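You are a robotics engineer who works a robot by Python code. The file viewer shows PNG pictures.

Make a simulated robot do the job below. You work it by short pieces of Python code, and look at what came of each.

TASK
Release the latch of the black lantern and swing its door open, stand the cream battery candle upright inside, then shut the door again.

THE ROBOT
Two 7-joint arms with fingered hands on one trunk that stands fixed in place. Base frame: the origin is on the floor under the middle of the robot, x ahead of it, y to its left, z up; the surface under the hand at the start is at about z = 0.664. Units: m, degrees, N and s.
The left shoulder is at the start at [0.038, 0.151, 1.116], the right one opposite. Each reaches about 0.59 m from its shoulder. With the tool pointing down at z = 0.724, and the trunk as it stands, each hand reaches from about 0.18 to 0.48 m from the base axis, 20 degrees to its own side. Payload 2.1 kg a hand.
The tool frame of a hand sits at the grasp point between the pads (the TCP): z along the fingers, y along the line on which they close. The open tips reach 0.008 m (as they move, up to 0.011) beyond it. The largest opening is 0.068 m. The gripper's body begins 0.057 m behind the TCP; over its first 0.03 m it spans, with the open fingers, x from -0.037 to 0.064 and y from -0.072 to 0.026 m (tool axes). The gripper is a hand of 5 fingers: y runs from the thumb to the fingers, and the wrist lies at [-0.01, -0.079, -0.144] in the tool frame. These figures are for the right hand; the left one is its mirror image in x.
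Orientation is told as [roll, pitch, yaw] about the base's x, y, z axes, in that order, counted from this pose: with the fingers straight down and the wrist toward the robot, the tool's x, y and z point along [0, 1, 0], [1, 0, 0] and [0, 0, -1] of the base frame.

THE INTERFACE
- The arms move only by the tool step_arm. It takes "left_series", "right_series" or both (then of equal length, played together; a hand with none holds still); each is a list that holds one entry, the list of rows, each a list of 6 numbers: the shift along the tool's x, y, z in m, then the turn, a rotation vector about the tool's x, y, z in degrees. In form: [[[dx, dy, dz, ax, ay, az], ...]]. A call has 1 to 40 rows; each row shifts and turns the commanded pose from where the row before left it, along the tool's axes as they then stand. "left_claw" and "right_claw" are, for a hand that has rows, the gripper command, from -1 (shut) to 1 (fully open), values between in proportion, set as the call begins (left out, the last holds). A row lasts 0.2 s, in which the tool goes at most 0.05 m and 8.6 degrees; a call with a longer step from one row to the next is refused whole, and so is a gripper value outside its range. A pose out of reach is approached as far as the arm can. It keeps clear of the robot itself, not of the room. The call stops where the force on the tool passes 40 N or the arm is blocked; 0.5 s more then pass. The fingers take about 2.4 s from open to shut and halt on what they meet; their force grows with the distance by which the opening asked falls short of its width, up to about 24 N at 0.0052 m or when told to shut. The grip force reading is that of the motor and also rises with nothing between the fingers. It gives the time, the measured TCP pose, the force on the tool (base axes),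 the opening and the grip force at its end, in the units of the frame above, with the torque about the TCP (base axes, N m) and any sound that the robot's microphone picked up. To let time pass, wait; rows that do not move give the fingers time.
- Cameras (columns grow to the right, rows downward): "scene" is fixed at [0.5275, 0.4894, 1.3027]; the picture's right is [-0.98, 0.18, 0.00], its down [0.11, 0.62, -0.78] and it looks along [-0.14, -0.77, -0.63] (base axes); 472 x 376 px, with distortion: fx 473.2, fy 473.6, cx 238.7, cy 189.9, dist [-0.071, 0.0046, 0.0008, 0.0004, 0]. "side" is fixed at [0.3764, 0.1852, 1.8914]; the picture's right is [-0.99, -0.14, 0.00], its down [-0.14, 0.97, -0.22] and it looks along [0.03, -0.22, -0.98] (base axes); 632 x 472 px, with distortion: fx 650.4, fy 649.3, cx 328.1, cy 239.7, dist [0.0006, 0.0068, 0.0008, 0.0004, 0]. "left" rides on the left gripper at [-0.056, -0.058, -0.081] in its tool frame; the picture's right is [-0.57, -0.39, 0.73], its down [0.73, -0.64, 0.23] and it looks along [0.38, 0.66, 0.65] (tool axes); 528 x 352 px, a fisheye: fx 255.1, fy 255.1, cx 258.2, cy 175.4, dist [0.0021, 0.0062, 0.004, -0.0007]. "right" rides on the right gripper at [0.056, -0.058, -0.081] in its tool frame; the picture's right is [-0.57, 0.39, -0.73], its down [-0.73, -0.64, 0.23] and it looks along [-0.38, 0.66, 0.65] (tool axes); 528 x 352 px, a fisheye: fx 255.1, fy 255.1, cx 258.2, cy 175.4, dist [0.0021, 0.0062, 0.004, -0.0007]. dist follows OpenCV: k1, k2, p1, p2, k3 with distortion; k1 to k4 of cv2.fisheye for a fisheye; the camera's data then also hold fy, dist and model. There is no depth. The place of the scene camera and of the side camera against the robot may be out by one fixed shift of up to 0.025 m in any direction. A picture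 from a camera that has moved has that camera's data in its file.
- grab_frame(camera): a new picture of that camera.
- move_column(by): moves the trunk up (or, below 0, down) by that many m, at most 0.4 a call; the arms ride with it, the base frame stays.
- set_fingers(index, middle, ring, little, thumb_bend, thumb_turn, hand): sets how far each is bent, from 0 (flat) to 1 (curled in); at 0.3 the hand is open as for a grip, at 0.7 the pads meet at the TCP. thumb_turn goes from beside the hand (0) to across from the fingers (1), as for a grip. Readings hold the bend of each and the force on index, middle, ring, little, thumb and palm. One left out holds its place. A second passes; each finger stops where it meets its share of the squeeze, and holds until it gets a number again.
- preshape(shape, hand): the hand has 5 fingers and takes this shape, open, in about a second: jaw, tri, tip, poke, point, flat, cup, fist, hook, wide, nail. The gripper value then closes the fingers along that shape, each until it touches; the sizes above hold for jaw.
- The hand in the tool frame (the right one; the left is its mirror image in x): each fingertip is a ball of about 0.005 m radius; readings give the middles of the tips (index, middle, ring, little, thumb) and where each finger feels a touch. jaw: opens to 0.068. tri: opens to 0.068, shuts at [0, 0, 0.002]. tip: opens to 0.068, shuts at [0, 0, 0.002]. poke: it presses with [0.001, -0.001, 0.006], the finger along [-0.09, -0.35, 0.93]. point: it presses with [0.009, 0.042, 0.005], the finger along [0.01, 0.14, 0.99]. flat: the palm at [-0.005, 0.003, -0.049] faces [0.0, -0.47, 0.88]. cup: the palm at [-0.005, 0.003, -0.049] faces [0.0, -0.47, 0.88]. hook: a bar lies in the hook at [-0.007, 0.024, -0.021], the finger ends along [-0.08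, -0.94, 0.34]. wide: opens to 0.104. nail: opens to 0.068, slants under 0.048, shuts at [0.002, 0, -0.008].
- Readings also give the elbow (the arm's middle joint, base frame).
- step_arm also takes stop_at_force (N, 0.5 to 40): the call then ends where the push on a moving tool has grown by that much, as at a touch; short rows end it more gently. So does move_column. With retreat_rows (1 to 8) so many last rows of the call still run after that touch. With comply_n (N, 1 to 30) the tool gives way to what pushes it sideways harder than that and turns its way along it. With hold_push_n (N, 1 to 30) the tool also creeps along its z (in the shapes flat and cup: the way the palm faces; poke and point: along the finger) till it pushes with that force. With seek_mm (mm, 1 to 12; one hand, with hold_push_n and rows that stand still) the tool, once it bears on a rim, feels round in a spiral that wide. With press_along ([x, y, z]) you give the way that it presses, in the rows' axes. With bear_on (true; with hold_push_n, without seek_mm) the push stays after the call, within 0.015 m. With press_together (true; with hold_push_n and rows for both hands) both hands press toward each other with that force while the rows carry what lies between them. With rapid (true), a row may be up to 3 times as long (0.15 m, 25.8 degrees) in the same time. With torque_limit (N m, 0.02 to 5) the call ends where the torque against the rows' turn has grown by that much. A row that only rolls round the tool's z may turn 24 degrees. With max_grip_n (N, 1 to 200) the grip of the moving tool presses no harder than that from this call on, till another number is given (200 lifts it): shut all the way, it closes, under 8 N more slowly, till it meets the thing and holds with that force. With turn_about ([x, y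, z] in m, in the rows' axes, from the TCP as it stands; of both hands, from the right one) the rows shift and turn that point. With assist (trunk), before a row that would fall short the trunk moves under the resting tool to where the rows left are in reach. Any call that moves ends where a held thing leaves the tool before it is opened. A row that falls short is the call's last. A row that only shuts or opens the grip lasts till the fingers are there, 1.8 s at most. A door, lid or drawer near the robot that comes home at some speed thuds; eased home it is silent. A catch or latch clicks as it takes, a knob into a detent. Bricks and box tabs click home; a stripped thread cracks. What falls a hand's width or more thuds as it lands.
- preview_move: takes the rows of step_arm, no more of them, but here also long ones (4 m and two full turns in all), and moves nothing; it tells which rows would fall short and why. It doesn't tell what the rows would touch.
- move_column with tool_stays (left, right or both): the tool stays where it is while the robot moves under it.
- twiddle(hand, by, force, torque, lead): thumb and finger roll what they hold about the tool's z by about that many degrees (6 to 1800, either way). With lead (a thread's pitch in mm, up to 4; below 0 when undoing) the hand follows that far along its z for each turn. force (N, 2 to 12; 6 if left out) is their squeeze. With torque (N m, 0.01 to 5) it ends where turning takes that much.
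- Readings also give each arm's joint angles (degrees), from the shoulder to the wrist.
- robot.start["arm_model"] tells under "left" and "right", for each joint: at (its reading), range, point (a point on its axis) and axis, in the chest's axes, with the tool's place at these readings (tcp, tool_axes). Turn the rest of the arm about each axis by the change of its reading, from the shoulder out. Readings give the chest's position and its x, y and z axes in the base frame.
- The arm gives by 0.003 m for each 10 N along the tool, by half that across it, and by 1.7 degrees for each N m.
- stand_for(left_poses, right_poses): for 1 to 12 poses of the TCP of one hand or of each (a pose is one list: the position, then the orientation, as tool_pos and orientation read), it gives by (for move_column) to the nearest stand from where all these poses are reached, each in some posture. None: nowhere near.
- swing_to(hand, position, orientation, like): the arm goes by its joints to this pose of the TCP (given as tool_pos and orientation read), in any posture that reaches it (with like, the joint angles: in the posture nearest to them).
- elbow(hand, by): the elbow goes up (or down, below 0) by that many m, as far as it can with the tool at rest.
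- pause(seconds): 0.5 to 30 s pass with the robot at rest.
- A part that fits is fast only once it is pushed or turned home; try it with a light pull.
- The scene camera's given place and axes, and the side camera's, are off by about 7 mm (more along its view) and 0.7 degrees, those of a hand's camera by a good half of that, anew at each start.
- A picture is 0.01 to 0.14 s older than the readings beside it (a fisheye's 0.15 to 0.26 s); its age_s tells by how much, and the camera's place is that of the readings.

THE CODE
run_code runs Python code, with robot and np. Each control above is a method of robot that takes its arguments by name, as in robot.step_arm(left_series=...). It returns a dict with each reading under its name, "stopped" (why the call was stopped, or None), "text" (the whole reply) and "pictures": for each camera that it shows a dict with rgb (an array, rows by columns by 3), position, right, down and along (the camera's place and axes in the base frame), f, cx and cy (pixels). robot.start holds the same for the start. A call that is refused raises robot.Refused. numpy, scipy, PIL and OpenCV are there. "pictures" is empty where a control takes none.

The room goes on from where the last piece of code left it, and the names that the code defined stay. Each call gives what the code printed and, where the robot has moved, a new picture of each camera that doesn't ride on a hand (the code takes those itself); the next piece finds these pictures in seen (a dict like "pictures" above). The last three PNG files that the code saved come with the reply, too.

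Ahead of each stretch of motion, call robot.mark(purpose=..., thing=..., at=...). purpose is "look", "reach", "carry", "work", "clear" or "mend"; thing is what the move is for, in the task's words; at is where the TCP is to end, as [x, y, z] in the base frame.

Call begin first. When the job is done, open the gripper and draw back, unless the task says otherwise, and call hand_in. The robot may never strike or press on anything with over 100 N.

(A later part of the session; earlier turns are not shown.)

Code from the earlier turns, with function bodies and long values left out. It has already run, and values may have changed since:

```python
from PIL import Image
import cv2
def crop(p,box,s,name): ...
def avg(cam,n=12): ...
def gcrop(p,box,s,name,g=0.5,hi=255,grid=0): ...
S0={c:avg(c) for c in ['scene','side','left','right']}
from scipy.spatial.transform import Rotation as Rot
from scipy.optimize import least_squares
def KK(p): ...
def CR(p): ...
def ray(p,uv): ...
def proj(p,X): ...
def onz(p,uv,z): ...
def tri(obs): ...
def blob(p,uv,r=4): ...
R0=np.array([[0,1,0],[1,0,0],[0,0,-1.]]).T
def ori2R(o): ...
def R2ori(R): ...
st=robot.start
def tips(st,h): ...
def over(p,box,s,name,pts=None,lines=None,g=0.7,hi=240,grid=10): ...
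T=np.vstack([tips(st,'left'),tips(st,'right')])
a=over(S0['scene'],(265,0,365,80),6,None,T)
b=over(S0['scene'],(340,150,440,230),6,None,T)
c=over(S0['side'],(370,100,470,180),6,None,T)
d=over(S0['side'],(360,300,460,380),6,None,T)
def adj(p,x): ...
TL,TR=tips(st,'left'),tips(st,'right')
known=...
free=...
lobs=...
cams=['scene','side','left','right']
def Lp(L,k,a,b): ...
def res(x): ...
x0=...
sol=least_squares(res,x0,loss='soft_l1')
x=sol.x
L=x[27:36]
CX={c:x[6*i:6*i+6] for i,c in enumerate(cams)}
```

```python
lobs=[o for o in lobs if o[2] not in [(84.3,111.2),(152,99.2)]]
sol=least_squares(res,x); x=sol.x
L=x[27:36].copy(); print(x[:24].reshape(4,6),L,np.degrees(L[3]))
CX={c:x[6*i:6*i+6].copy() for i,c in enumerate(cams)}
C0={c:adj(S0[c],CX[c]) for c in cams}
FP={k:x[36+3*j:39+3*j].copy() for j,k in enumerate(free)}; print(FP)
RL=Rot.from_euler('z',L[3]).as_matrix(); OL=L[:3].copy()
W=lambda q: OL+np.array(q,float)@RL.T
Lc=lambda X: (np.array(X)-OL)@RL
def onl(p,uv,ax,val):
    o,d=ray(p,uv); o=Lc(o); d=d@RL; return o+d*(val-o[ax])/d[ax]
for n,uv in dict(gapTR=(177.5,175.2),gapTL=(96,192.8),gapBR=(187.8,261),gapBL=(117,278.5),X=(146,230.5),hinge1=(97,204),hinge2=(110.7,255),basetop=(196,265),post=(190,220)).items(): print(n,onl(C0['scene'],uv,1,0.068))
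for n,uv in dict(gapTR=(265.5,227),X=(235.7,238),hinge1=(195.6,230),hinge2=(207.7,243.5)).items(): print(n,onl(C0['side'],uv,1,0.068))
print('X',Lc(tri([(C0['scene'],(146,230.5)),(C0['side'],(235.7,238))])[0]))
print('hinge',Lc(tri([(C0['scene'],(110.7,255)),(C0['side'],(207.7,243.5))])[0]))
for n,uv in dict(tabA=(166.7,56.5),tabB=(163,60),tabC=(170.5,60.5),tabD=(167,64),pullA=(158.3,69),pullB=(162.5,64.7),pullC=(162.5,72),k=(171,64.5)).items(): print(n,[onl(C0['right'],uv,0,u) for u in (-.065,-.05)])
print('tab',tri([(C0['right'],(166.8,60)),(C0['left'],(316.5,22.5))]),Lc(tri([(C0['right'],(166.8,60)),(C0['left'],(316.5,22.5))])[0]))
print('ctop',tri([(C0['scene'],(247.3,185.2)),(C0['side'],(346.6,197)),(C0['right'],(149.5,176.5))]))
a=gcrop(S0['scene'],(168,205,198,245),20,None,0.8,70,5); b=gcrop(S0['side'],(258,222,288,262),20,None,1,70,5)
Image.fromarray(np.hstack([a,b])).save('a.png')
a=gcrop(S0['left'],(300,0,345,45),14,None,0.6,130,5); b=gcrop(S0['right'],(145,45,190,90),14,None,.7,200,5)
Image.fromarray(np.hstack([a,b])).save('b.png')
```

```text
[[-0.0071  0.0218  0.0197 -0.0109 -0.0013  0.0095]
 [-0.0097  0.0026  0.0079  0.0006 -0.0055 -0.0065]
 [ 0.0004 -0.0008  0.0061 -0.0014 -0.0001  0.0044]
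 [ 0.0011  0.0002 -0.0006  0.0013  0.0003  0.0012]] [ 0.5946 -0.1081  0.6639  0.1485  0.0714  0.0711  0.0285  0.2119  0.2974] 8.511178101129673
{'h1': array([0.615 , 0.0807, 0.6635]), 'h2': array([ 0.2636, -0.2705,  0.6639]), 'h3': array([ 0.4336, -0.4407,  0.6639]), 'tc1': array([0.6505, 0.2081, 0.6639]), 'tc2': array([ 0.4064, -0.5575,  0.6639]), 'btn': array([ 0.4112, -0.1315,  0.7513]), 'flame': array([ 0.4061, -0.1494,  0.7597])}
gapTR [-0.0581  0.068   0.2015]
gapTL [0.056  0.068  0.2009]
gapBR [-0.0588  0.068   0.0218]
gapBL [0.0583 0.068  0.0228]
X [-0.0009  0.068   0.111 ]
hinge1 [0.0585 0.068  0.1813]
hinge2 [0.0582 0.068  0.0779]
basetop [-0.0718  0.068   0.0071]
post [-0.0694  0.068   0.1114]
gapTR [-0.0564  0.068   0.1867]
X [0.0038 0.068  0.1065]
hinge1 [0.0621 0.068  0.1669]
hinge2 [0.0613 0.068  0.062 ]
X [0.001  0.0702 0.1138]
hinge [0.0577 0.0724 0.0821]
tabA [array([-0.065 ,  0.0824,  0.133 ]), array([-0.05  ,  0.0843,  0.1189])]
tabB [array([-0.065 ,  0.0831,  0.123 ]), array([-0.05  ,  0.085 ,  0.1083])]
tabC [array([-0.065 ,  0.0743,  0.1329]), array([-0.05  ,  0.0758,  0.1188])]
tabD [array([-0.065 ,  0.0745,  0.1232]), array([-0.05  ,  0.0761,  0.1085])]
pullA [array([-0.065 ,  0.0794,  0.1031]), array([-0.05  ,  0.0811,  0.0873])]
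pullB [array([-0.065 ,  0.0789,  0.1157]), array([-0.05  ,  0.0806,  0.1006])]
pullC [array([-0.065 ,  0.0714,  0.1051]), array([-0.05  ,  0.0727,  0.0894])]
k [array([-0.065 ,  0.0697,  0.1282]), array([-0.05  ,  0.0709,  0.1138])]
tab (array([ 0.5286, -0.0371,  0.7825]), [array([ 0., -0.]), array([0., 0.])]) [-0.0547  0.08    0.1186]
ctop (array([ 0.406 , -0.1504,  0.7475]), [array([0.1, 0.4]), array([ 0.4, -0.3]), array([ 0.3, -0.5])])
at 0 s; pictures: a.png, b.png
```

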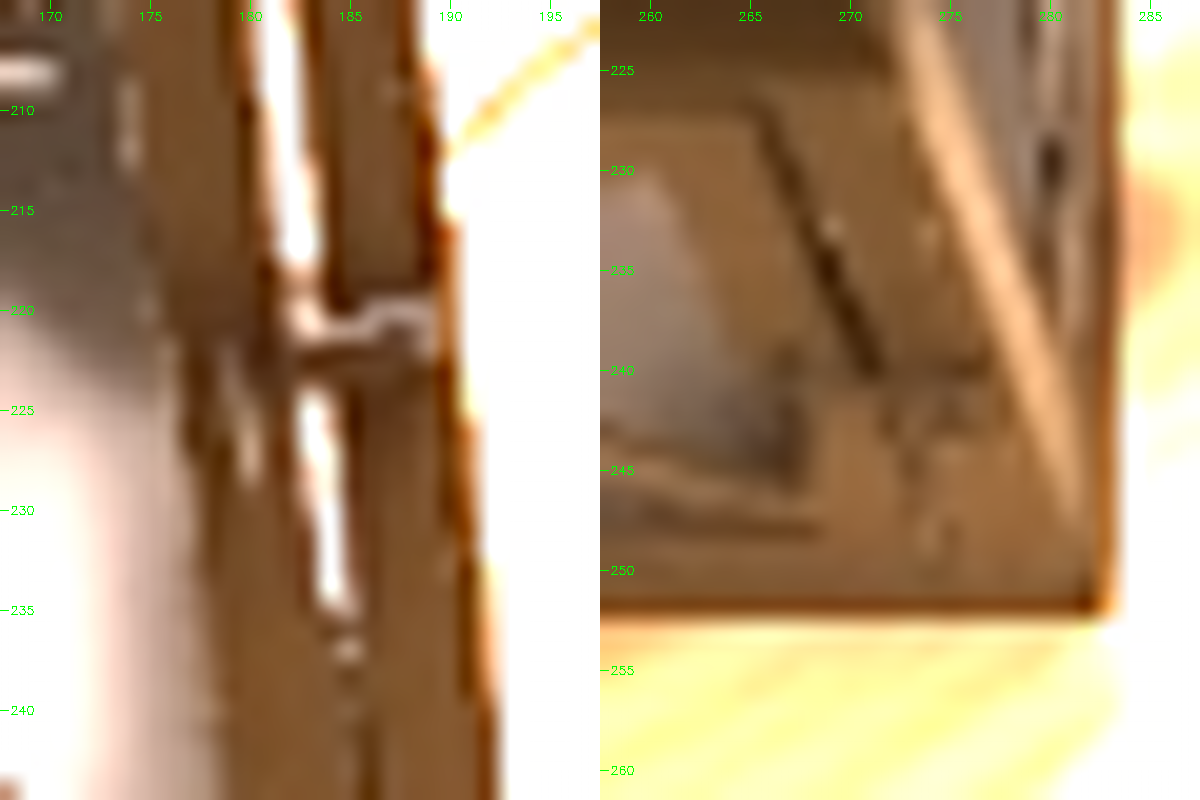

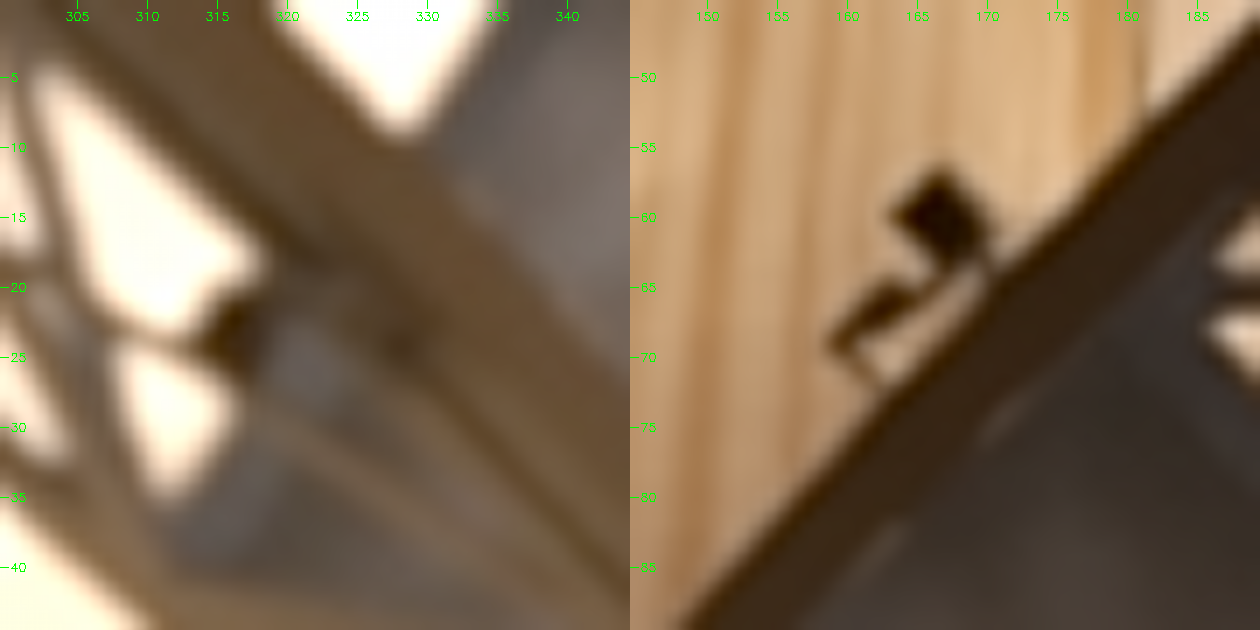

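```python
U,V,Z=RL.T
def side_R(yaw=0,tilt=0,roll=0):
    # left hand: z along -V, x down, y along +U; yaw about vertical, tilt down, roll about +V
    R=np.array([-Z,U,-V]).T
    R=Rot.from_rotvec(np.radians(tilt)*U).as_matrix()@R
    R=Rot.from_rotvec(np.radians(yaw)*Z).as_matrix()@R
    return Rot.from_rotvec(np.radians(roll)*V).as_matrix()@R
print(side_R(0,20))
def pose(p,R): return [float(a) for a in list(p)+list(R2ori(R))]
tab=W([-.051,.081,.113])
def sf(ps):
    r=robot.stand_for(left_poses=ps); return r
print(sf([pose(tab,side_R())]))
for nm,p,R in [('tab r45',tab,side_R(0,0,45)),('tab r90',tab,side_R(0,0,90)),('in',W([0,0,.065]),side_R(0,15)),('in y15',W([0,0,.065]),side_R(15,15)),('in v.02',W([0,0.02,.065]),side_R(0,15)),('in t30',W([0,0.0,.065]),side_R(10,30)),
  ('candle',[.406,-.15,.722],side_R(10,15)),('candle y40',[.406,-.15,.722],side_R(40,15)),('door',[.68,.08,.78],side_R(50,10))]:
    print(nm,sf([pose(p,R)])['text'])
print('glass',onz(C0['side'],(145,230),.664))
```

```text
[[-0.0506  0.989   0.1391]
 [ 0.3383  0.148  -0.9293]
 [-0.9397  0.     -0.342 ]]
{'stopped': None, 'text': 'by: -0.3', 'by': -0.3, 'pictures': {}}
tab r45 by: -0.3
code7:17: UserWarning: Gimbal lock detected. Setting third angle to zero since it is not possible to uniquely determine all angles.
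  print(nm,sf([pose(p,R)])['text'])
tab r90 by: None
in by: None
in y15 by: None
in v.02 by: None
in t30 by: None
candle by: -0.2
candle y40 by: -0.2
door by: None
glass [ 0.7839 -0.0521  0.664 ]
at 0 s; pictures: scene, side
```

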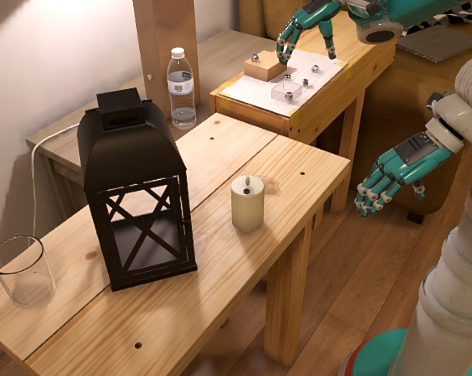

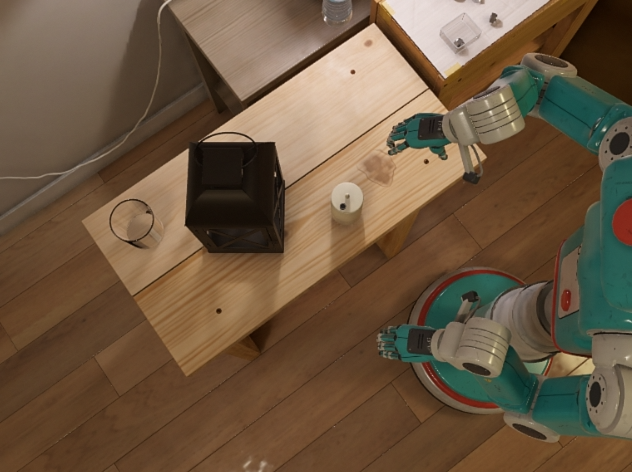

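```python
import warnings,time; warnings.filterwarnings('ignore')
AM=robot.start['arm_model']
def rv(a,t):
    K=np.array([[0,-a[2],a[1]],[a[2],0,-a[0]],[-a[1],a[0],0]]); return np.eye(3)+np.sin(t)*K+(1-np.cos(t))*K@K
def fk(h,q,cp,cR):
    m=AM[h]; R=np.eye(3); t=np.zeros(3); pts=[]
    for i in range(7):
        a=np.array(m['axis'][i]); a=a/np.linalg.norm(a); p=np.array(m['point'][i]); pts.append(R@p+t)
        Ri=rv(a,np.radians(q[i]-m['at'][i])); t=R@(p-Ri@p)+t; R=R@Ri
    return cp+cR@(R@np.array(m['tcp'])+t), cR@R@np.array(m['tool_axes']).T, cp+np.array(pts)@cR.T
cp0=np.array(st['chest position']); cR0=np.array(st['chest axes']).T
p,R,pts=fk('left',st['left_joint angles'],cp0,cR0); print(p,R,pts,(pts-p)@R)
for e in [2,10,20,30,40,60]:
    q=list(st['left_joint angles']); q[3]=e; pts=fk('left',q,cp0,cR0)[2]; print(e,np.linalg.norm(pts[5]-pts[1]))
WR=np.array([.01,-.079,-.144])
t0=time.time()
R=side_R(50,0)
for z in [.6,.7,.75,.8,.9,1.1]:
    lo,hi=.35,.7; by=None
    for i in range(7):
        m=(lo+hi)/2; b=sf([pose(np.array([m,.15,z])-R@WR,R)])['by']
        if b is None: hi=m
        else: lo=m; by=b
    print(z,lo,by,time.time()-t0)
```

```text
[0.2797 0.1014 0.9105] [[-0.0014  1.      0.0008]
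 [ 1.      0.0014 -0.0005]
 [-0.0005  0.0008 -1.    ]] [[0.0383 0.092  1.1165]
 [0.0383 0.1512 1.1164]
 [0.0437 0.1595 1.0516]
 [0.0805 0.1714 0.9016]
 [0.133  0.1492 0.941 ]
 [0.2003 0.1113 1.0542]
 [0.2335 0.1112 1.0103]] [[-0.0091 -0.2412 -0.2062]
 [ 0.0501 -0.2411 -0.2061]
 [ 0.0584 -0.2358 -0.1413]
 [ 0.0703 -0.1991  0.0088]
 [ 0.048  -0.1466 -0.0307]
 [ 0.0099 -0.0792 -0.1438]
 [ 0.0098 -0.0461 -0.0999]]
2 0.4208083546289481
10 0.422813749656822
20 0.42242806567215097
30 0.41883243438964146
40 0.41205431836538897
60 0.3891819146164069
0.6 0.42382812499999994 -0.3 0.3419318199157715
0.7 0.46757812499999996 -0.3 0.676426887512207
0.75 0.47851562499999994 -0.3 1.013683795928955
0.8 0.48398437499999997 -0.3 1.396230936050415
0.9 0.473046875 -0.3 1.7440736293792725
1.1 0.44023437499999996 -0.1 2.0802769660949707
at 0 s; pictures: scene, side
```

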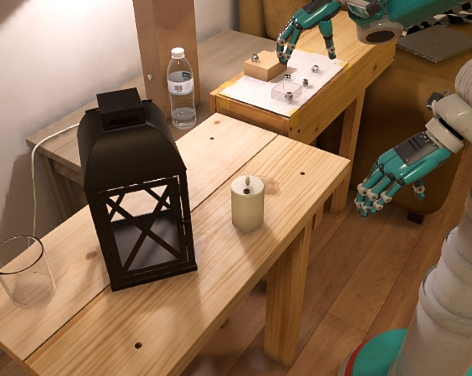

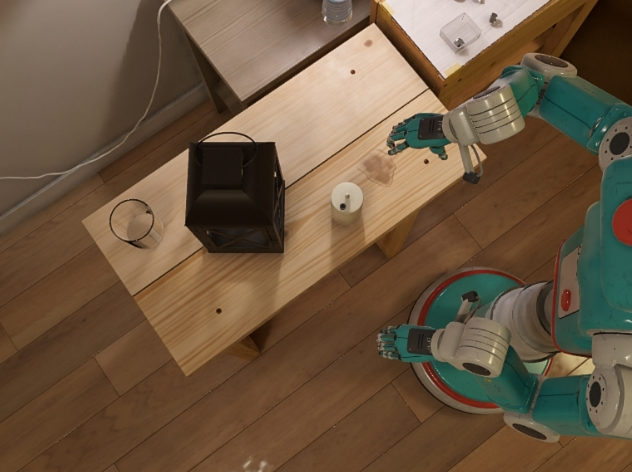

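```python
for R in [side_R(50,0),side_R(20,0)]:
  for z in [.45,.5,.6,.8,.9,.95,1.0,1.05,1.1,1.15,1.2,1.3,1.4,1.5,1.6]:
    lo,hi=.15,.6; by=None
    for i in range(9):
        m=(lo+hi)/2; b=sf([pose(np.array([m,.15,z])-R@WR,R)])['by']
        if b is None: hi=m
        else: lo=m; by=b
    print(z,round(lo,4),by, None if by is None else round(lo-np.sqrt(.4228**2-(z-1.116-by)**2),4))
def rel(p0,R0_,p1,R1):
    return [float(a) for a in list(R0_.T@(np.array(p1)-p0))+list(np.degrees(Rot.from_matrix(R0_.T@R1).as_rotvec()))]
pl,Rl=np.array(st['left_tool_pos']),ori2R(st['left_orientation'])
print(robot.preview_move(left_series=[[rel(pl,Rl,W([0,0.02,.065]),side_R(10,15))]]))
print(robot.preview_move(left_series=[[rel(pl,Rl,W([-0.02,0.02,.065]),side_R(15,15))]]))
```

```text
0.45 0.2581 -0.3 0.0464
0.5 0.3363 -0.3 0.0554
0.6 0.4242 -0.3 0.0608
0.8 0.484 -0.3 0.0615
0.9 0.4743 -0.3 0.0599
0.95 0.4646 -0.2 0.0432
1.0 0.4567 -0.2 0.0424
1.05 0.4497 -0.1 0.0283
1.1 0.4418 -0.1 0.0274
1.15 0.4383 0.0 0.0169
1.2 0.4313 0.1 0.0088
1.3 0.426 0.2 0.0035
1.4 0.4225 0.3 -0.0
1.5 0.4216 0.4 -0.0009
1.6 0.4207 0.5 -0.0018
0.45 0.2581 -0.3 0.0464
0.5 0.3363 -0.3 0.0554
0.6 0.4242 -0.3 0.0608
0.8 0.4849 -0.3 0.0624
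0.9 0.4752 -0.3 0.0608
0.95 0.4646 -0.2 0.0432
1.0 0.4567 -0.2 0.0424
1.05 0.4497 -0.1 0.0283
1.1 0.4418 -0.1 0.0274
1.15 0.4383 0.0 0.0169
1.2 0.4313 0.1 0.0088
1.3 0.426 0.2 0.0035
1.4 0.4233 0.3 0.0008
1.5 0.4216 0.4 -0.0009
1.6 0.4216 0.5 -0.0009
{'stopped': None, 'text': 'left hand would fall short: row 1 (row 1: the arm is stretched; short by 0.143 m and 28.0 degrees; the last pose is in reach with the trunk moved by -0.3 m; with assist the robot looks for a place from which the rows are in reach)\nleft fingertips at the last pose, as now bent (base frame): [[0.627, -0.08, 0.734], [0.627, -0.077, 0.723], [0.625, -0.072, 0.713], [0.619, -0.058, 0.707], [0.553, -0.102, 0.73]]', 'left hand would fall short': 'row 1 (row 1: the arm is stretched; short by 0.143 m and 28.0 degrees; the last pose is in reach with the trunk moved by -0.3 m; with assist the robot looks for a place from which the rows are in reach)', 'left fingertips at the last pose, as now bent (base frame)': [[0.627, -0.08, 0.734], [0.627, -0.077, 0.723], [0.625, -0.072, 0.713], [0.619, -0.058, 0.707], [0.553, -0.102, 0.73]], 'pictures': {}}
{'stopped': None, 'text': 'left hand would fall short: row 1 (row 1: the arm is stretched; short by 0.126 m and 25.0 degrees; the last pose is in reach with the trunk moved by -0.3 m; with assist the robot looks for a place from which the rows are in reach)\nleft fingertips at the last pose, as now bent (base frame): [[0.606, -0.079, 0.734], [0.606, -0.077, 0.723], [0.604, -0.072, 0.713], [0.596, -0.059, 0.707], [0.535, -0.108, 0.73]]', 'left hand would fall short': 'row 1 (row 1: the arm is stretched; short by 0.126 m and 25.0 degrees; the last pose is in reach with the trunk moved by -0.3 m; with assist the robot looks for a place from which the rows are in reach)',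 'left fingertips at the last pose, as now bent (base frame)': [[0.606, -0.079, 0.734], [0.606, -0.077, 0.723], [0.604, -0.072, 0.713], [0.596, -0.059, 0.707], [0.535, -0.108, 0.73]], 'pictures': {}}
at 0 s; pictures: scene, side
```

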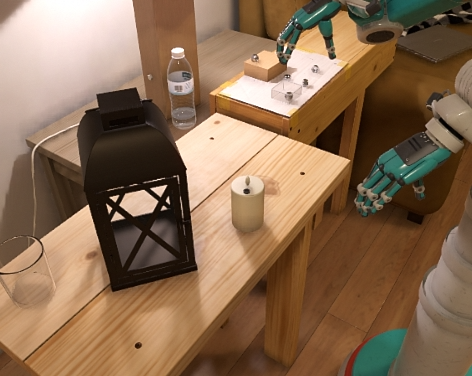

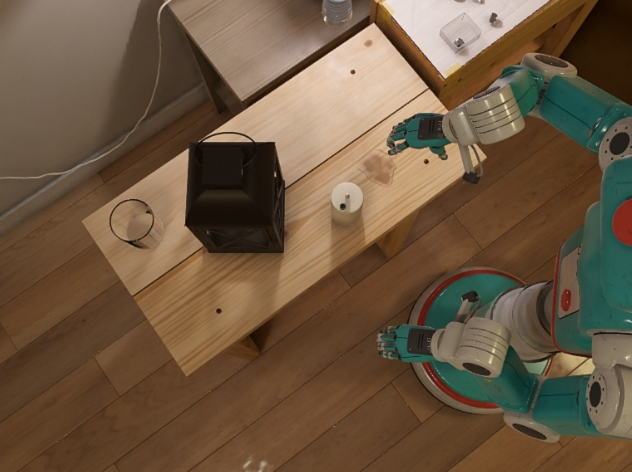

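```python
from scipy.spatial.transform import Slerp
def chest_at(by):
    th=np.radians(4.8+(-by)*22); sx=np.interp(-by,[0,.1,.2,.3,.356],[.038,.049,.064,.082,.094])
    cR=rv(np.array([0,1.,0]),th); return np.array([sx-.0164,0,1.1178+by]),cR
def ik(h,p,R,q0,cp,cR,w=.0004):
    lim=np.array(AM[h]['range']); q0=np.clip(np.array(q0,float),lim[:,0]+.5,lim[:,1]-.5)
    def f(q):
        a,B,_=fk(h,q,cp,cR); return np.r_[(a-p)*100,Rot.from_matrix(R.T@B).as_rotvec()*15,(q-q0)*w]
    s=least_squares(f,q0,bounds=(lim[:,0],lim[:,1])); a,B,pts=fk(h,s.x,cp,cR)
    return s.x,np.linalg.norm(a-p),np.degrees(np.linalg.norm(Rot.from_matrix(R.T@B).as_rotvec())),pts
CAMT={}
for h in ['left','right']:
    p_,R_=np.array(st[h+'_tool_pos']),ori2R(st[h+'_orientation']); CAMT[h]=(R_.T@(S0[h]['position']-p_),R_.T@CR(S0[h]))
print(CAMT)
def camat(h,p,R):
    q=dict(S0[h]); q['position']=p+R@CAMT[h][0]; q['right'],q['down'],q['along']=(R@CAMT[h][1]).T; return q
WRr=np.array([-.01,-.079,-.144])
for o in [[0,-40,0],[45,-25,0],[55,-20,0],[60,-10,-10],[65,0,-20],[70,0,-25]]:
    R=ori2R(o); p=np.array([.23,-.21,1.08])-R@WRr; q=st['right_joint angles']
    print(o,p,proj(camat('right',p,R),[tab,[.406,-.15,.72],W([0,0,.05])]).round())
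    for by in [0,-.1,-.2,-.28,-.35]:
        q,e,ea,pts=ik('right',p,R,q,*chest_at(by)); print('  ',by,q.round(),round(e,4),pts[3])
R=side_R(25,20); p=np.array([.29,.14,.87])-R@WR; q=st['left_joint angles']; print(p)
for by in [0,-.1,-.2,-.28,-.35]:
    q,e,ea,pts=ik('left',p,R,q,*chest_at(by)); print('  ',by,q.round(),round(e,4),pts[3])
for nm,p,R in [('tab',tab,side_R(10,0,0)),('tab r45',tab,side_R(10,0,45)),('tab r90',tab,side_R(10,0,90)),('in',W([0,0.02,.07]),side_R(5,0)),('out',W([0,0.11,.09]),side_R(5,0)),('candle',[.406,-.15,.728],side_R(20,0)),('door',[.62,.07,.80],side_R(15,0))]:
    q,e,ea,pts=ik('left',np.array(p),R,q,*chest_at(-.35)); print(nm,q.round(),round(e,4),pts[3],pts[5],np.linalg.norm(pts[5]-pts[1]))
```

```text
{'left': (array([-0.0559, -0.0582, -0.0809]), array([[-0.566 ,  0.7332,  0.3769],
       [-0.3853, -0.6394,  0.6653],
       [ 0.7288,  0.2313,  0.6444]])), 'right': (array([ 0.0556, -0.0565, -0.0805]), array([[-0.5658, -0.7328, -0.3781],
       [ 0.3866, -0.6408,  0.6633],
       [-0.7283,  0.2291,  0.6459]]))}
[0, -40, 0] [ 0.3831 -0.2     1.0205] [[ -2. 171.]
 [-10. 324.]
 [ 38. 216.]]
   0 [ 14.  43.  -1. 136.  16. -64.  33.] 0.0 [ 0.0896 -0.2974  0.9619]
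   -0.1 [ 46.  48.  -2. 137.  34. -87.  34.] 0.0 [ 0.1616 -0.3108  0.9172]
   -0.2 [  83.   43.  -10.  124.   44. -106.   31.] 0.0 [ 0.2271 -0.2958  0.8957]
   -0.28 [ 110.   36.  -17.  106.   44. -114.   25.] 0.0 [ 0.2516 -0.2739  0.8882]
   -0.35 [ 132.   30.  -22.   83.   41. -114.   17.] 0.0 [ 0.2493 -0.2498  0.8815]
[45, -25, 0] [ 0.3416 -0.1011  1.0275] [[212. 277.]
 [242. 385.]
 [255. 294.]]
   0 [ 16.  22.   9. 136.  55. -72.  31.] 0.0 [ 0.1018 -0.2354  0.9243]
   -0.1 [ 47.  29.   6. 137.  61. -91.  52.] 0.0 [ 0.1899 -0.2583  0.8867]
   -0.2 [  82.   29.   -1.  124.   68. -105.   64.] 0.0 [ 0.2532 -0.2571  0.8837]
   -0.28 [ 108.   26.   -7.  106.   69. -111.   64.] 0.0 [ 0.2708 -0.2437  0.8838]
   -0.35 [ 130.   22.  -12.   83.   66. -112.   59.] 0.0 [ 0.2624 -0.2275  0.8802]
[55, -20, 0] [ 0.3297 -0.0863  1.0371] [[259. 279.]
 [295. 381.]
 [302. 291.]]
   0 [ 17.  18.  11. 136.  61. -76.  36.] 0.0 [ 0.1055 -0.2205  0.9196]
   -0.1 [ 47.  25.   8. 137.  66. -92.  60.] 0.0 [ 0.1959 -0.2447  0.8827]
   -0.2 [  82.   26.    1.  124.   71. -104.   73.] 0.0 [ 0.2586 -0.2464  0.8822]
   -0.28 [ 107.   24.   -4.  106.   72. -109.   74.] 0.0 [ 0.2747 -0.2355  0.8835]
   -0.35 [ 129.   20.   -9.   82.   69. -111.   69.] 0.0 [ 0.2649 -0.2216  0.8802]
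[60, -10, -10] [ 0.34   -0.0977  1.0313] [[255. 255.]
 [311. 348.]
 [300. 256.]]
   0 [ 17.  16.  11. 136.  54. -79.  49.] 0.0 [ 0.1066 -0.2167  0.9187]
   -0.1 [ 48.  23.   9. 137.  60. -98.  71.] 0.0 [ 0.1977 -0.2403  0.8818]
   -0.2 [  82.   24.    2.  124.   66. -111.   83.] 0.0 [ 0.2608 -0.2415  0.8817]
   -0.28 [ 108.   24.   -4.  106.   68. -115.   85.] 0.0 [ 0.2745 -0.2358  0.8835]
   -0.35 [ 129.   21.  -10.   82.   66. -115.   80.] 0.0 [ 0.2638 -0.2243  0.8802]
[65, 0, -20] [ 0.3503 -0.1104  1.0282] [[248. 240.]
 [324. 319.]
 [294. 230.]]
   0 [ 18.  14.  12. 136.  47. -83.  61.] 0.0 [ 0.1091 -0.2077  0.9168]
   -0.1 [  48.   20.   10.  137.   53. -104.   81.] 0.0 [ 0.2017 -0.2305  0.8799]
   -0.2 [  82.   25.    2.  124.   62. -115.   95.] 0.0 [ 0.2595 -0.2445  0.8821]
   -0.28 [ 108.   29.   -9.  106.   68. -115.   98.] 0.0 [ 0.2669 -0.251   0.8846]
   -0.35 [ 131.   26.  -16.   82.   67. -115.   93.] 0.0 [ 0.257  -0.2377  0.8807]
[70, 0, -25] [ 0.3602 -0.1176  1.0401] [[250. 260.]
 [334. 330.]
 [295. 244.]]
   0 [ 18.  11.  14. 136.  43. -80.  64.] 0.0 [ 0.1117 -0.1986  0.9153]
   -0.1 [  49.   18.   11.  137.   48. -103.   83.] 0.0 [ 0.2048 -0.2223  0.8789]
   -0.2 [  82.   23.    3.  124.   55. -115.   96.] 0.0 [ 0.2633 -0.2359  0.8814]
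   -0.28 [ 108.   26.   -7.  106.   60. -115.   99.] 0.0 [ 0.2704 -0.2444  0.884 ]
   -0.35 [ 130.   23.  -13.   82.   58. -115.   94.] 0.0 [ 0.2611 -0.2299  0.8803]
[0.4325 0.0679 0.8301]
   0 [ 12. -11.  11.  81.  50. -29.  10.] 0.0 [0.0918 0.1141 0.9065]
   -0.1 [ 16. -22.  15. 110.  24. -54.  31.] 0.0 [0.1044 0.0764 0.8167]
   -0.2 [ 29. -23.  10. 128.  11. -79.  45.] 0.0 [0.1568 0.0704 0.7332]
   -0.28 [ 49. -23.   9. 133.   3. -99.  53.] 0.0 [0.2235 0.0707 0.6909]
   -0.35 [  70.  -21.    9.  130.   -2. -115.   58.] 0.0 [0.2796 0.0756 0.6775]
tab [ 57. -23.   4.  92.  23. -58.  57.] 0.0 [0.2532 0.0681 0.6397] [0.4114 0.0757 0.767 ] 0.3279966413910036
tab r45 [ 78. -23.  11.  78.  12. -93.  93.] 0.0 [0.2874 0.0708 0.7027] [0.4343 0.0792 0.8427] 0.358277537323372
tab r90 [112. -10.  18.  14.  24. -95. 116.] 0.0039 [0.3019 0.1198 0.8229] [0.4954 0.0903 0.8772] 0.423035145651402
in [ 74. -20.   4.  44.  48. -32.  33.] 0.0 [0.2864 0.08   0.6896] [0.481 0.033 0.724] 0.4083485213077208
out [ 67.  -9.   6.  68.  47. -51.  42.] 0.0 [0.283  0.1189 0.6595] [0.4677 0.122  0.744 ] 0.37705148692417845
candle [ 29. -23. -46. 111. -33. -52. 108.] 0.0 [0.1641 0.0495 0.5832] [ 0.2678 -0.0614  0.7181] 0.2798603414565565
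door [ 81.   4.  -1.  53.  52. -43.  50.] 0.0 [0.3045 0.1648 0.7076] [0.49   0.1703 0.7901] 0.39894102085034516
at 0 s; pictures: none, as the robot has not moved
```

```python
last=dict(st)
def upd(r):
    last.update({k:v for k,v in r.items() if k not in('pictures',)}); return r
def cur(h='left'): return np.array(last[h+'_tool_pos'],float),ori2R(last[h+'_orientation'])
def path(wps,h='left',v=.02,w=6.,start=None,n=None,ease=True,smooth=0):
    p0,Ra=start if start is not None else cur(h)
    Ps=[p0]+[np.array(a,float) for a,b in wps]; Rs=[Ra]+[b for a,b in wps]
    d=[max(np.linalg.norm(Ps[i+1]-Ps[i])/v,np.degrees(Rot.from_matrix(Rs[i].T@Rs[i+1]).magnitude())/w,1e-4) for i in range(len(wps))]
    s=np.r_[0,np.cumsum(d)]
    if n is None: n=max(1,int(np.ceil(s[-1]+(1 if ease and s[-1]>2 else 0))))
    k=np.ones(n)
    if ease and n>3: k[0]=k[-1]=.5
    t=np.r_[0,np.cumsum(k)]/k.sum()*s[-1]; t[-1]=s[-1]; t=np.clip(t,0,s[-1])
    sl=Slerp(s,Rot.from_matrix(np.array(Rs))); PP=np.stack([np.interp(t,s,np.array(Ps)[:,i]) for i in range(3)],1); RR=sl(t).as_matrix()
    for _ in range(smooth): PP[1:-1]=(PP[:-2]+2*PP[1:-1]+PP[2:])/4
    return [rel(PP[i],RR[i],PP[i+1],RR[i+1]) for i in range(n)]
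def show(r,h='left'):
    print('stopped',r['stopped'],'| t',r.get('clock'))
    print({k:v for k,v in r.items() if k not in('text','pictures','stopped','clock') and not k.startswith('right' if h=='left' else 'left')})
Rr=ori2R([45,-30,0]); pr=np.array([.25,-.22,1.07])-Rr@WRr
R1=side_R(20,10); p1=np.array([.35,.165,.865])-R1@WR
rl=path([(p1,R1)],v=.025,w=7); rr=path([(pr,Rr)],'right',n=len(rl))
print(p1,pr,len(rl)); print(robot.preview_move(left_series=[rl],right_series=[rr])['text'])
print(proj(camat('left',p1,R1),[tab,FP['h1']]))
```

```text
[0.4879 0.0766 0.8498] [ 0.3658 -0.1111  1.0274] 14
every row is in reach
left fingertips at the last pose, as now bent (base frame): [[0.52, 0.092, 0.855], [0.521, 0.093, 0.844], [0.519, 0.098, 0.833], [0.51, 0.109, 0.826], [0.452, 0.057, 0.851]]
right fingertips at the last pose, as now bent (base frame): [[0.397, -0.106, 1.048], [0.402, -0.113, 1.041], [0.405, -0.123, 1.036], [0.403, -0.138, 1.037], [0.332, -0.109, 1.008]]
[[343.7979 286.4099]
 [201.1979 251.9509]]
at 0 s; pictures: scene, side
```

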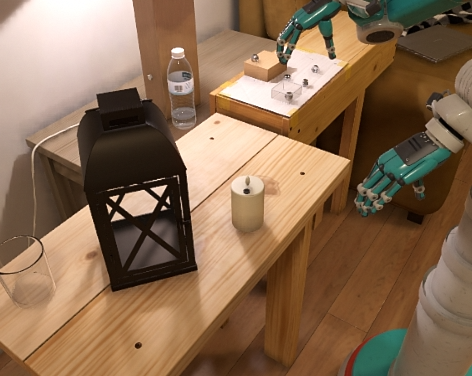

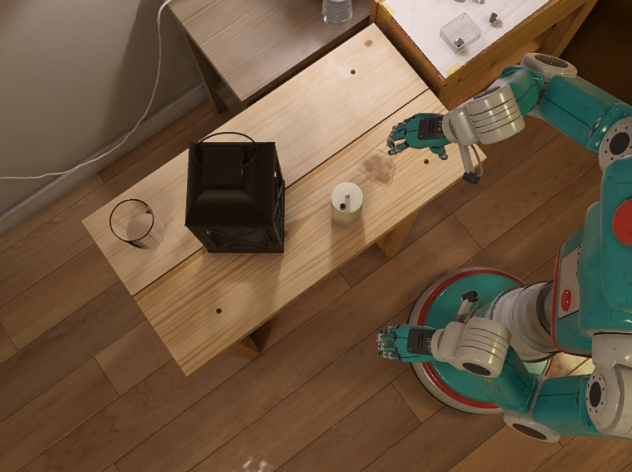

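```python
fl=lambda p:[round(float(a),4) for a in p]
robot.mark(purpose='reach',thing='latch of the black lantern',at=fl(p1))
r=upd(robot.step_arm(left_series=[rl],right_series=[rr])); print(r['text'])
if r['stopped'] is None:
    r=upd(robot.move_column(by=-.35,tool_stays='both')); print(r['text'])
S1={c:avg(c,8) for c in cams}; st1=dict(last)
gcrop(S1['left'],(0,0,528,352),2,'a.png',.6,230,20)
gcrop(S1['right'],(0,0,528,352),2,'b.png',.6,230,20)
```

```text
clock: 3.9
left_tool_pos: [0.4862, 0.0752, 0.851]
left_orientation: [-80.0, -0.1, 28.7]
left_contact_force: [-0.9, -0.2, 0.5]
left_ft_torque: [0.01, -0.02, -0.03]
left_width: 0.0676
left_finger_force: 0.1
left_shape: jaw
left_bend: [0.3, 0.3, 0.3, 0.3, 0.3, 0.97]
left_finger forces: [0.0, 0.1, 0.0, 0.1, 0.0, 0.0]
left_fingertips: [[-0.0035, 0.0381, 0.0024], [0.0063, 0.0394, 0.0031], [0.0177, 0.0396, 0.0002], [0.0279, 0.0369, -0.0131], [0.0001, -0.038, 0.0008]]
left_joint angles: [29.0, 6.1, -7.8, 56.1, 104.1, -20.7, -14.7]
left_elbow: [0.151, 0.169, 0.9291]
right_tool_pos: [0.3666, -0.1103, 1.0285]
right_orientation: [45.0, -30.2, -0.1]
right_contact_force: [0.3, 0.8, 0.3]
right_ft_torque: [0.03, 0.02, -0.01]
right_width: 0.0677
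right_finger_force: 0.1
right_shape: jaw
right_bend: [0.3, 0.3, 0.3, 0.3, 0.3, 0.97]
right_finger forces: [0.0, 0.1, 0.0, 0.0, 0.1, 0.1]
right_fingertips: [[0.0045, 0.0375, 0.0016], [-0.0068, 0.0395, 0.0032], [-0.0178, 0.039, 0.0001], [-0.0276, 0.0371, -0.0124], [-0.0006, -0.0389, 0.0017]]
right_joint angles: [15.7, 33.6, 3.0, 130.6, 57.4, -55.3, 31.6]
right_elbow: [0.0992, -0.2732, 0.9424]
left joints allow a turn about the tool's z of: [0.0, 0.0]
right joints allow a turn about the tool's z of: [130.0, -200.0]
trunk travel left (down, up): [-0.356, 0.548]
chest position: [0.0222, -0.0005, 1.117]
chest axes: [[0.9964, 0.0, -0.0847], [0.0, 1.0, 0.0006], [0.0847, -0.0006, 0.9964]]
clock: 4.9
left_tool_pos: [0.4859, 0.0751, 0.8506]
left_orientation: [-80.0, -0.2, 28.6]
left_contact_force: [-0.9, -0.1, -0.3]
left_ft_torque: [-0.01, -0.04, -0.03]
left_width: 0.0676
left_finger_force: 0.1
left_shape: jaw
left_bend: [0.3, 0.3, 0.3, 0.3, 0.3, 0.97]
left_finger forces: [0.1, 0.0, 0.0, 0.1, 0.0, 0.0]
left_fingertips: [[-0.0035, 0.0381, 0.0024], [0.0063, 0.0394, 0.0031], [0.0177, 0.0396, 0.0002], [0.0279, 0.0369, -0.0131], [0.0001, -0.038, 0.0008]]
left_joint angles: [28.5, 13.9, -19.3, 66.4, 95.6, -12.8, 6.7]
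left_elbow: [0.1484, 0.1964, 0.9076]
left hand out of reach, approached as far as the arm can: row 1
right_tool_pos: [0.3667, -0.1101, 1.029]
right_orientation: [45.0, -30.1, -0.1]
right_contact_force: [0.1, -0.7, 0.6]
right_ft_torque: [0.02, 0.0, 0.02]
right_width: 0.0677
right_finger_force: 0.1
right_shape: jaw
right_bend: [0.3, 0.3, 0.3, 0.3, 0.3, 0.97]
right_finger forces: [0.0, 0.0, 0.0, 0.0, 0.0, 0.1]
right_fingertips: [[0.0045, 0.0375, 0.0016], [-0.0068, 0.0395, 0.0032], [-0.0178, 0.039, 0.0001], [-0.0276, 0.0371, -0.0124], [-0.0006, -0.0389, 0.0017]]
right_joint angles: [20.7, 34.8, 3.4, 132.3, 57.7, -59.6, 36.1]
right_elbow: [0.1109, -0.2773, 0.9288]
trunk travel left (down, up): [-0.335, 0.569]
chest position: [0.0247, -0.0003, 1.0955]
chest axes: [[0.9955, 0.0, -0.0942], [0.0, 1.0, 0.0005], [0.0942, -0.0005, 0.9955]]
at 5 s; pictures: scene, side, a.png, b.png
```

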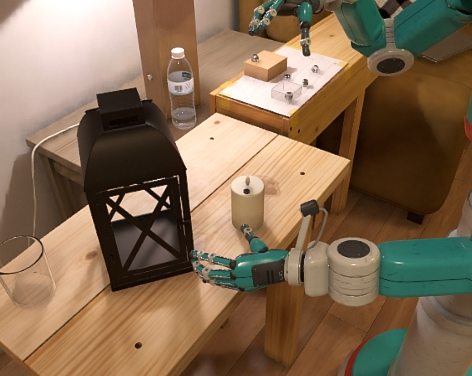

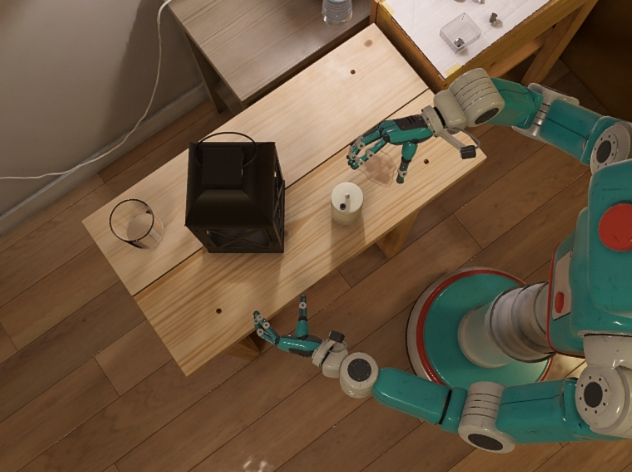

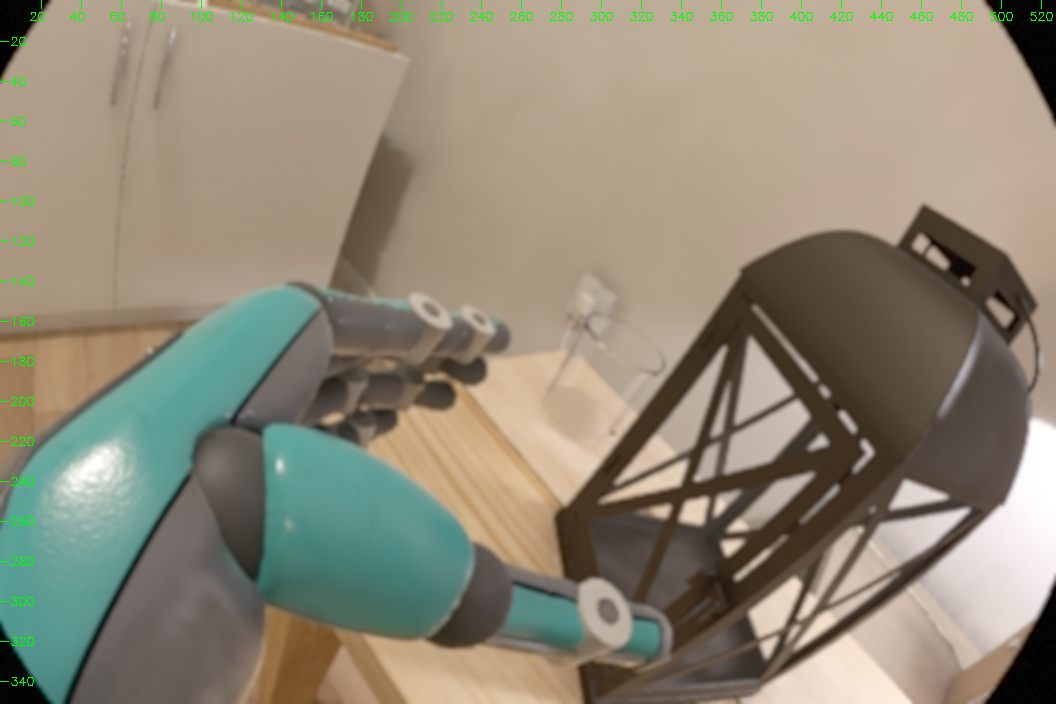

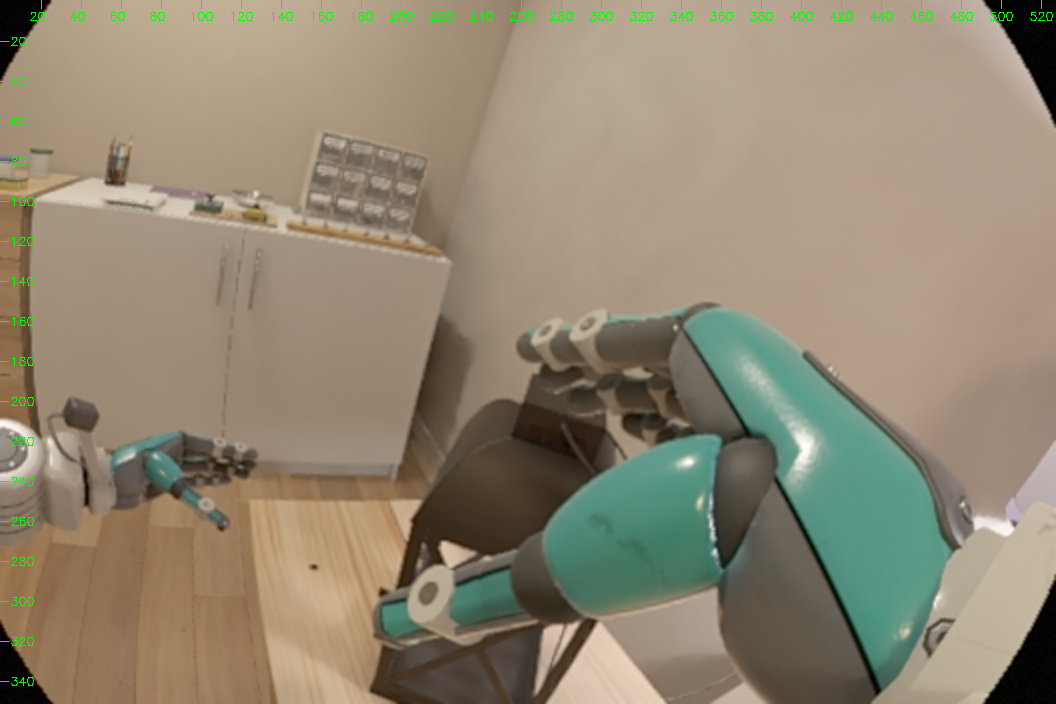

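```python
r=upd(robot.move_column(by=-.329,tool_stays='both')); print(r['text'])
```

```text
clock: 5.6
left_tool_pos: [0.4863, 0.0752, 0.8503]
left_orientation: [-80.0, -0.1, 28.7]
left_contact_force: [0.0, -0.7, -0.7]
left_ft_torque: [-0.02, 0.0, 0.03]
left_width: 0.0676
left_finger_force: 0.0
left_shape: jaw
left_bend: [0.3, 0.3, 0.3, 0.3, 0.3, 0.97]
left_finger forces: [0.1, 0.1, 0.1, 0.0, 0.0, 0.0]
left_fingertips: [[-0.0035, 0.0381, 0.0024], [0.0063, 0.0394, 0.0031], [0.0177, 0.0396, 0.0002], [0.0279, 0.0369, -0.0131], [0.0001, -0.038, 0.0008]]
left_joint angles: [29.3, 17.0, -23.6, 69.2, 89.9, -10.0, 17.1]
left_elbow: [0.1505, 0.2045, 0.9034]
left hand out of reach, approached as far as the arm can: row 1
right_tool_pos: [0.3669, -0.11, 1.0288]
right_orientation: [45.0, -30.1, -0.1]
right_contact_force: [0.2, 0.2, -0.6]
right_ft_torque: [0.05, 0.04, -0.01]
right_width: 0.0677
right_finger_force: 0.2
right_shape: jaw
right_bend: [0.3, 0.3, 0.3, 0.3, 0.3, 0.97]
right_finger forces: [0.0, 0.0, 0.0, 0.0, 0.1, 0.1]
right_fingertips: [[0.0045, 0.0375, 0.0016], [-0.0068, 0.0395, 0.0032], [-0.0178, 0.039, 0.0001], [-0.0276, 0.0371, -0.0124], [-0.0006, -0.0389, 0.0017]]
right_joint angles: [22.5, 35.5, 3.4, 132.7, 57.9, -60.7, 37.7]
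right_elbow: [0.1171, -0.2817, 0.9256]
trunk travel left (down, up): [-0.328, 0.576]
chest position: [0.0254, -0.0019, 1.0885]
chest axes: [[0.9952, 0.0, -0.0979], [0.0, 1.0, 0.0004], [0.0979, -0.0004, 0.9952]]
at 6 s; pictures: scene, side
```

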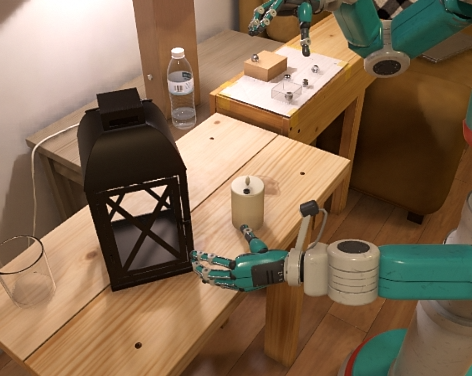

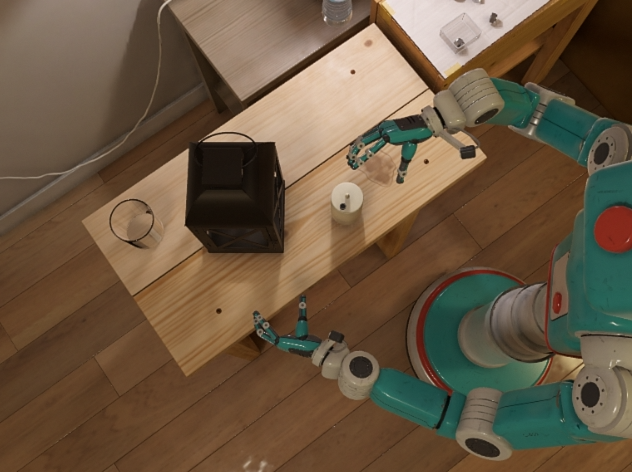

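```python
R2=side_R(0,15); p2=np.array([.385,.185,.875])-R2@WR; print(p2,Lc(p2))
rl=path([(p2,R2)],v=.02,w=6); pv=robot.preview_move(left_series=[rl]); print(pv['text'])
if 'every row' in pv['text']:
    robot.mark(purpose='reach',thing='latch of the black lantern',at=fl(p2))
    r=upd(robot.step_arm(left_series=[rl])); show(r)
    if r['left_joint angles'][5]<-22:
        r=upd(robot.move_column(by=-.322,tool_stays='both')); print(r['text'])
```

```text
[0.4841 0.0566 0.8474] [-0.0849  0.1792  0.1835]
every row is in reach
left fingertips at the last pose, as now bent (base frame): [[0.522, 0.06, 0.851], [0.522, 0.062, 0.84], [0.522, 0.067, 0.83], [0.517, 0.082, 0.824], [0.445, 0.051, 0.847]]
stopped None | t 6.9
{'left_tool_pos': [0.4843, 0.0564, 0.8481], 'left_orientation': [-74.9, -0.3, 8.3], 'left_contact_force': [0.0, -0.1, -1.0], 'left_ft_torque': [0.0, -0.04, 0.01], 'left_width': 0.0676, 'left_finger_force': 0.1, 'left_shape': 'jaw', 'left_bend': [0.3, 0.3, 0.3, 0.3, 0.3, 0.97], 'left_finger forces': [0.0, 0.0, 0.0, 0.0, 0.0, 0.1], 'left_fingertips': [[-0.0035, 0.0381, 0.0024], [0.0063, 0.0394, 0.0031], [0.0177, 0.0396, 0.0002], [0.0279, 0.0369, -0.0131], [0.0001, -0.038, 0.0008]], 'left_joint angles': [40.9, 14.0, -19.4, 50.5, 103.2, -37.9, -6.9], 'left_elbow': [0.1837, 0.1938, 0.926], "left joints allow a turn about the tool's z of": [10.0, 0.0], 'trunk travel left (down, up)': [-0.328, 0.576], 'chest position': [0.0256, -0.0021, 1.0886], 'chest axes': [[0.9952, 0.0001, -0.098], [0.0, 1.0, 0.0005], [0.098, -0.0005, 0.9952]]}
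clock: 12.3
left_tool_pos: [0.4833, 0.0588, 0.8496]
left_orientation: [-74.8, -0.3, 8.4]
left_contact_force: [-0.1, -0.1, 0.2]
left_ft_torque: [0.0, -0.01, -0.02]
left_width: 0.0676
left_finger_force: 0.0
left_shape: jaw
left_bend: [0.3, 0.3, 0.3, 0.3, 0.3, 0.97]
left_finger forces: [0.0, 0.0, 0.1, 0.0, 0.1, 0.0]
left_fingertips: [[-0.0035, 0.0381, 0.0024], [0.0063, 0.0394, 0.0031], [0.0177, 0.0396, 0.0002], [0.0279, 0.0369, -0.0131], [0.0001, -0.038, 0.0008]]
left_joint angles: [90.7, 34.6, -26.8, 99.3, 70.8, -64.5, 84.1]
left_elbow: [0.2773, 0.2668, 0.7264]
right_tool_pos: [0.3655, -0.1096, 1.0273]
right_orientation: [45.0, -30.2, -0.2]
right_contact_force: [-0.7, -0.6, -0.1]
right_ft_torque: [-0.03, 0.05, 0.06]
right_width: 0.0677
right_finger_force: 0.0
right_shape: jaw
right_bend: [0.3, 0.3, 0.3, 0.3, 0.3, 0.97]
right_finger forces: [0.0, 0.0, 0.0, 0.0, 0.1, 0.0]
right_fingertips: [[0.0045, 0.0375, 0.0016], [-0.0068, 0.0395, 0.0032], [-0.0178, 0.039, 0.0001], [-0.0276, 0.0371, -0.0124], [-0.0006, -0.0389, 0.0017]]
right_joint angles: [136.4, 28.7, -19.1, 81.8, 71.1, -101.2, 54.7]
right_elbow: [0.2574, -0.2528, 0.8735]
trunk travel left (down, up): [-0.006, 0.898]
chest position: [0.0798, -0.0005, 0.7675]
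chest axes: [[0.9413, 0.0, -0.3376], [0.0, 1.0, 0.0], [0.3376, 0.0, 0.9413]]
at 12 s; pictures: scene, side
```

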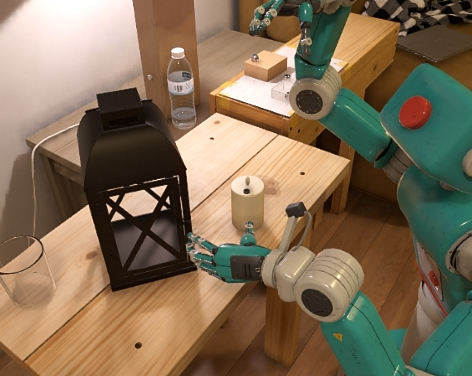

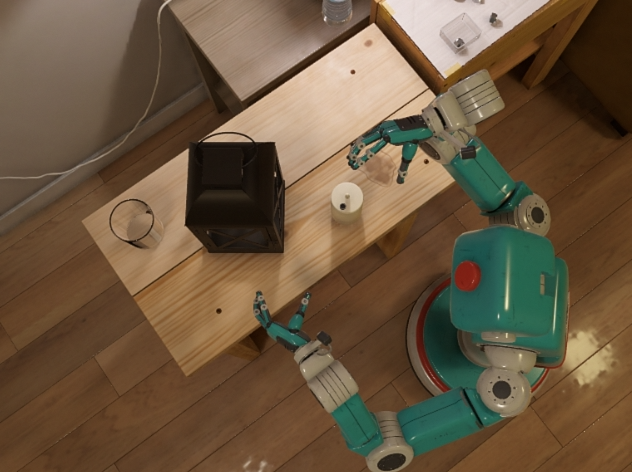

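```python
S2={c:avg(c,12) for c in cams}; st2=dict(last)
gcrop(S2['left'],(0,0,528,352),2,'a.png',.6,230,20)
uv=proj(S2['left'],tab)[0].astype(int); print(uv)
a=gcrop(S2['left'],(uv[0]-30,uv[1]-30,uv[0]+40,uv[1]+40),9,None,.7,110,10)
b=gcrop(S1['left'],(320,260,390,330),9,None,.7,110,10)
Image.fromarray(np.hstack([a,b])).save('b.png')
```

```text
[314 240]
at 12 s; pictures: a.png, b.png
```

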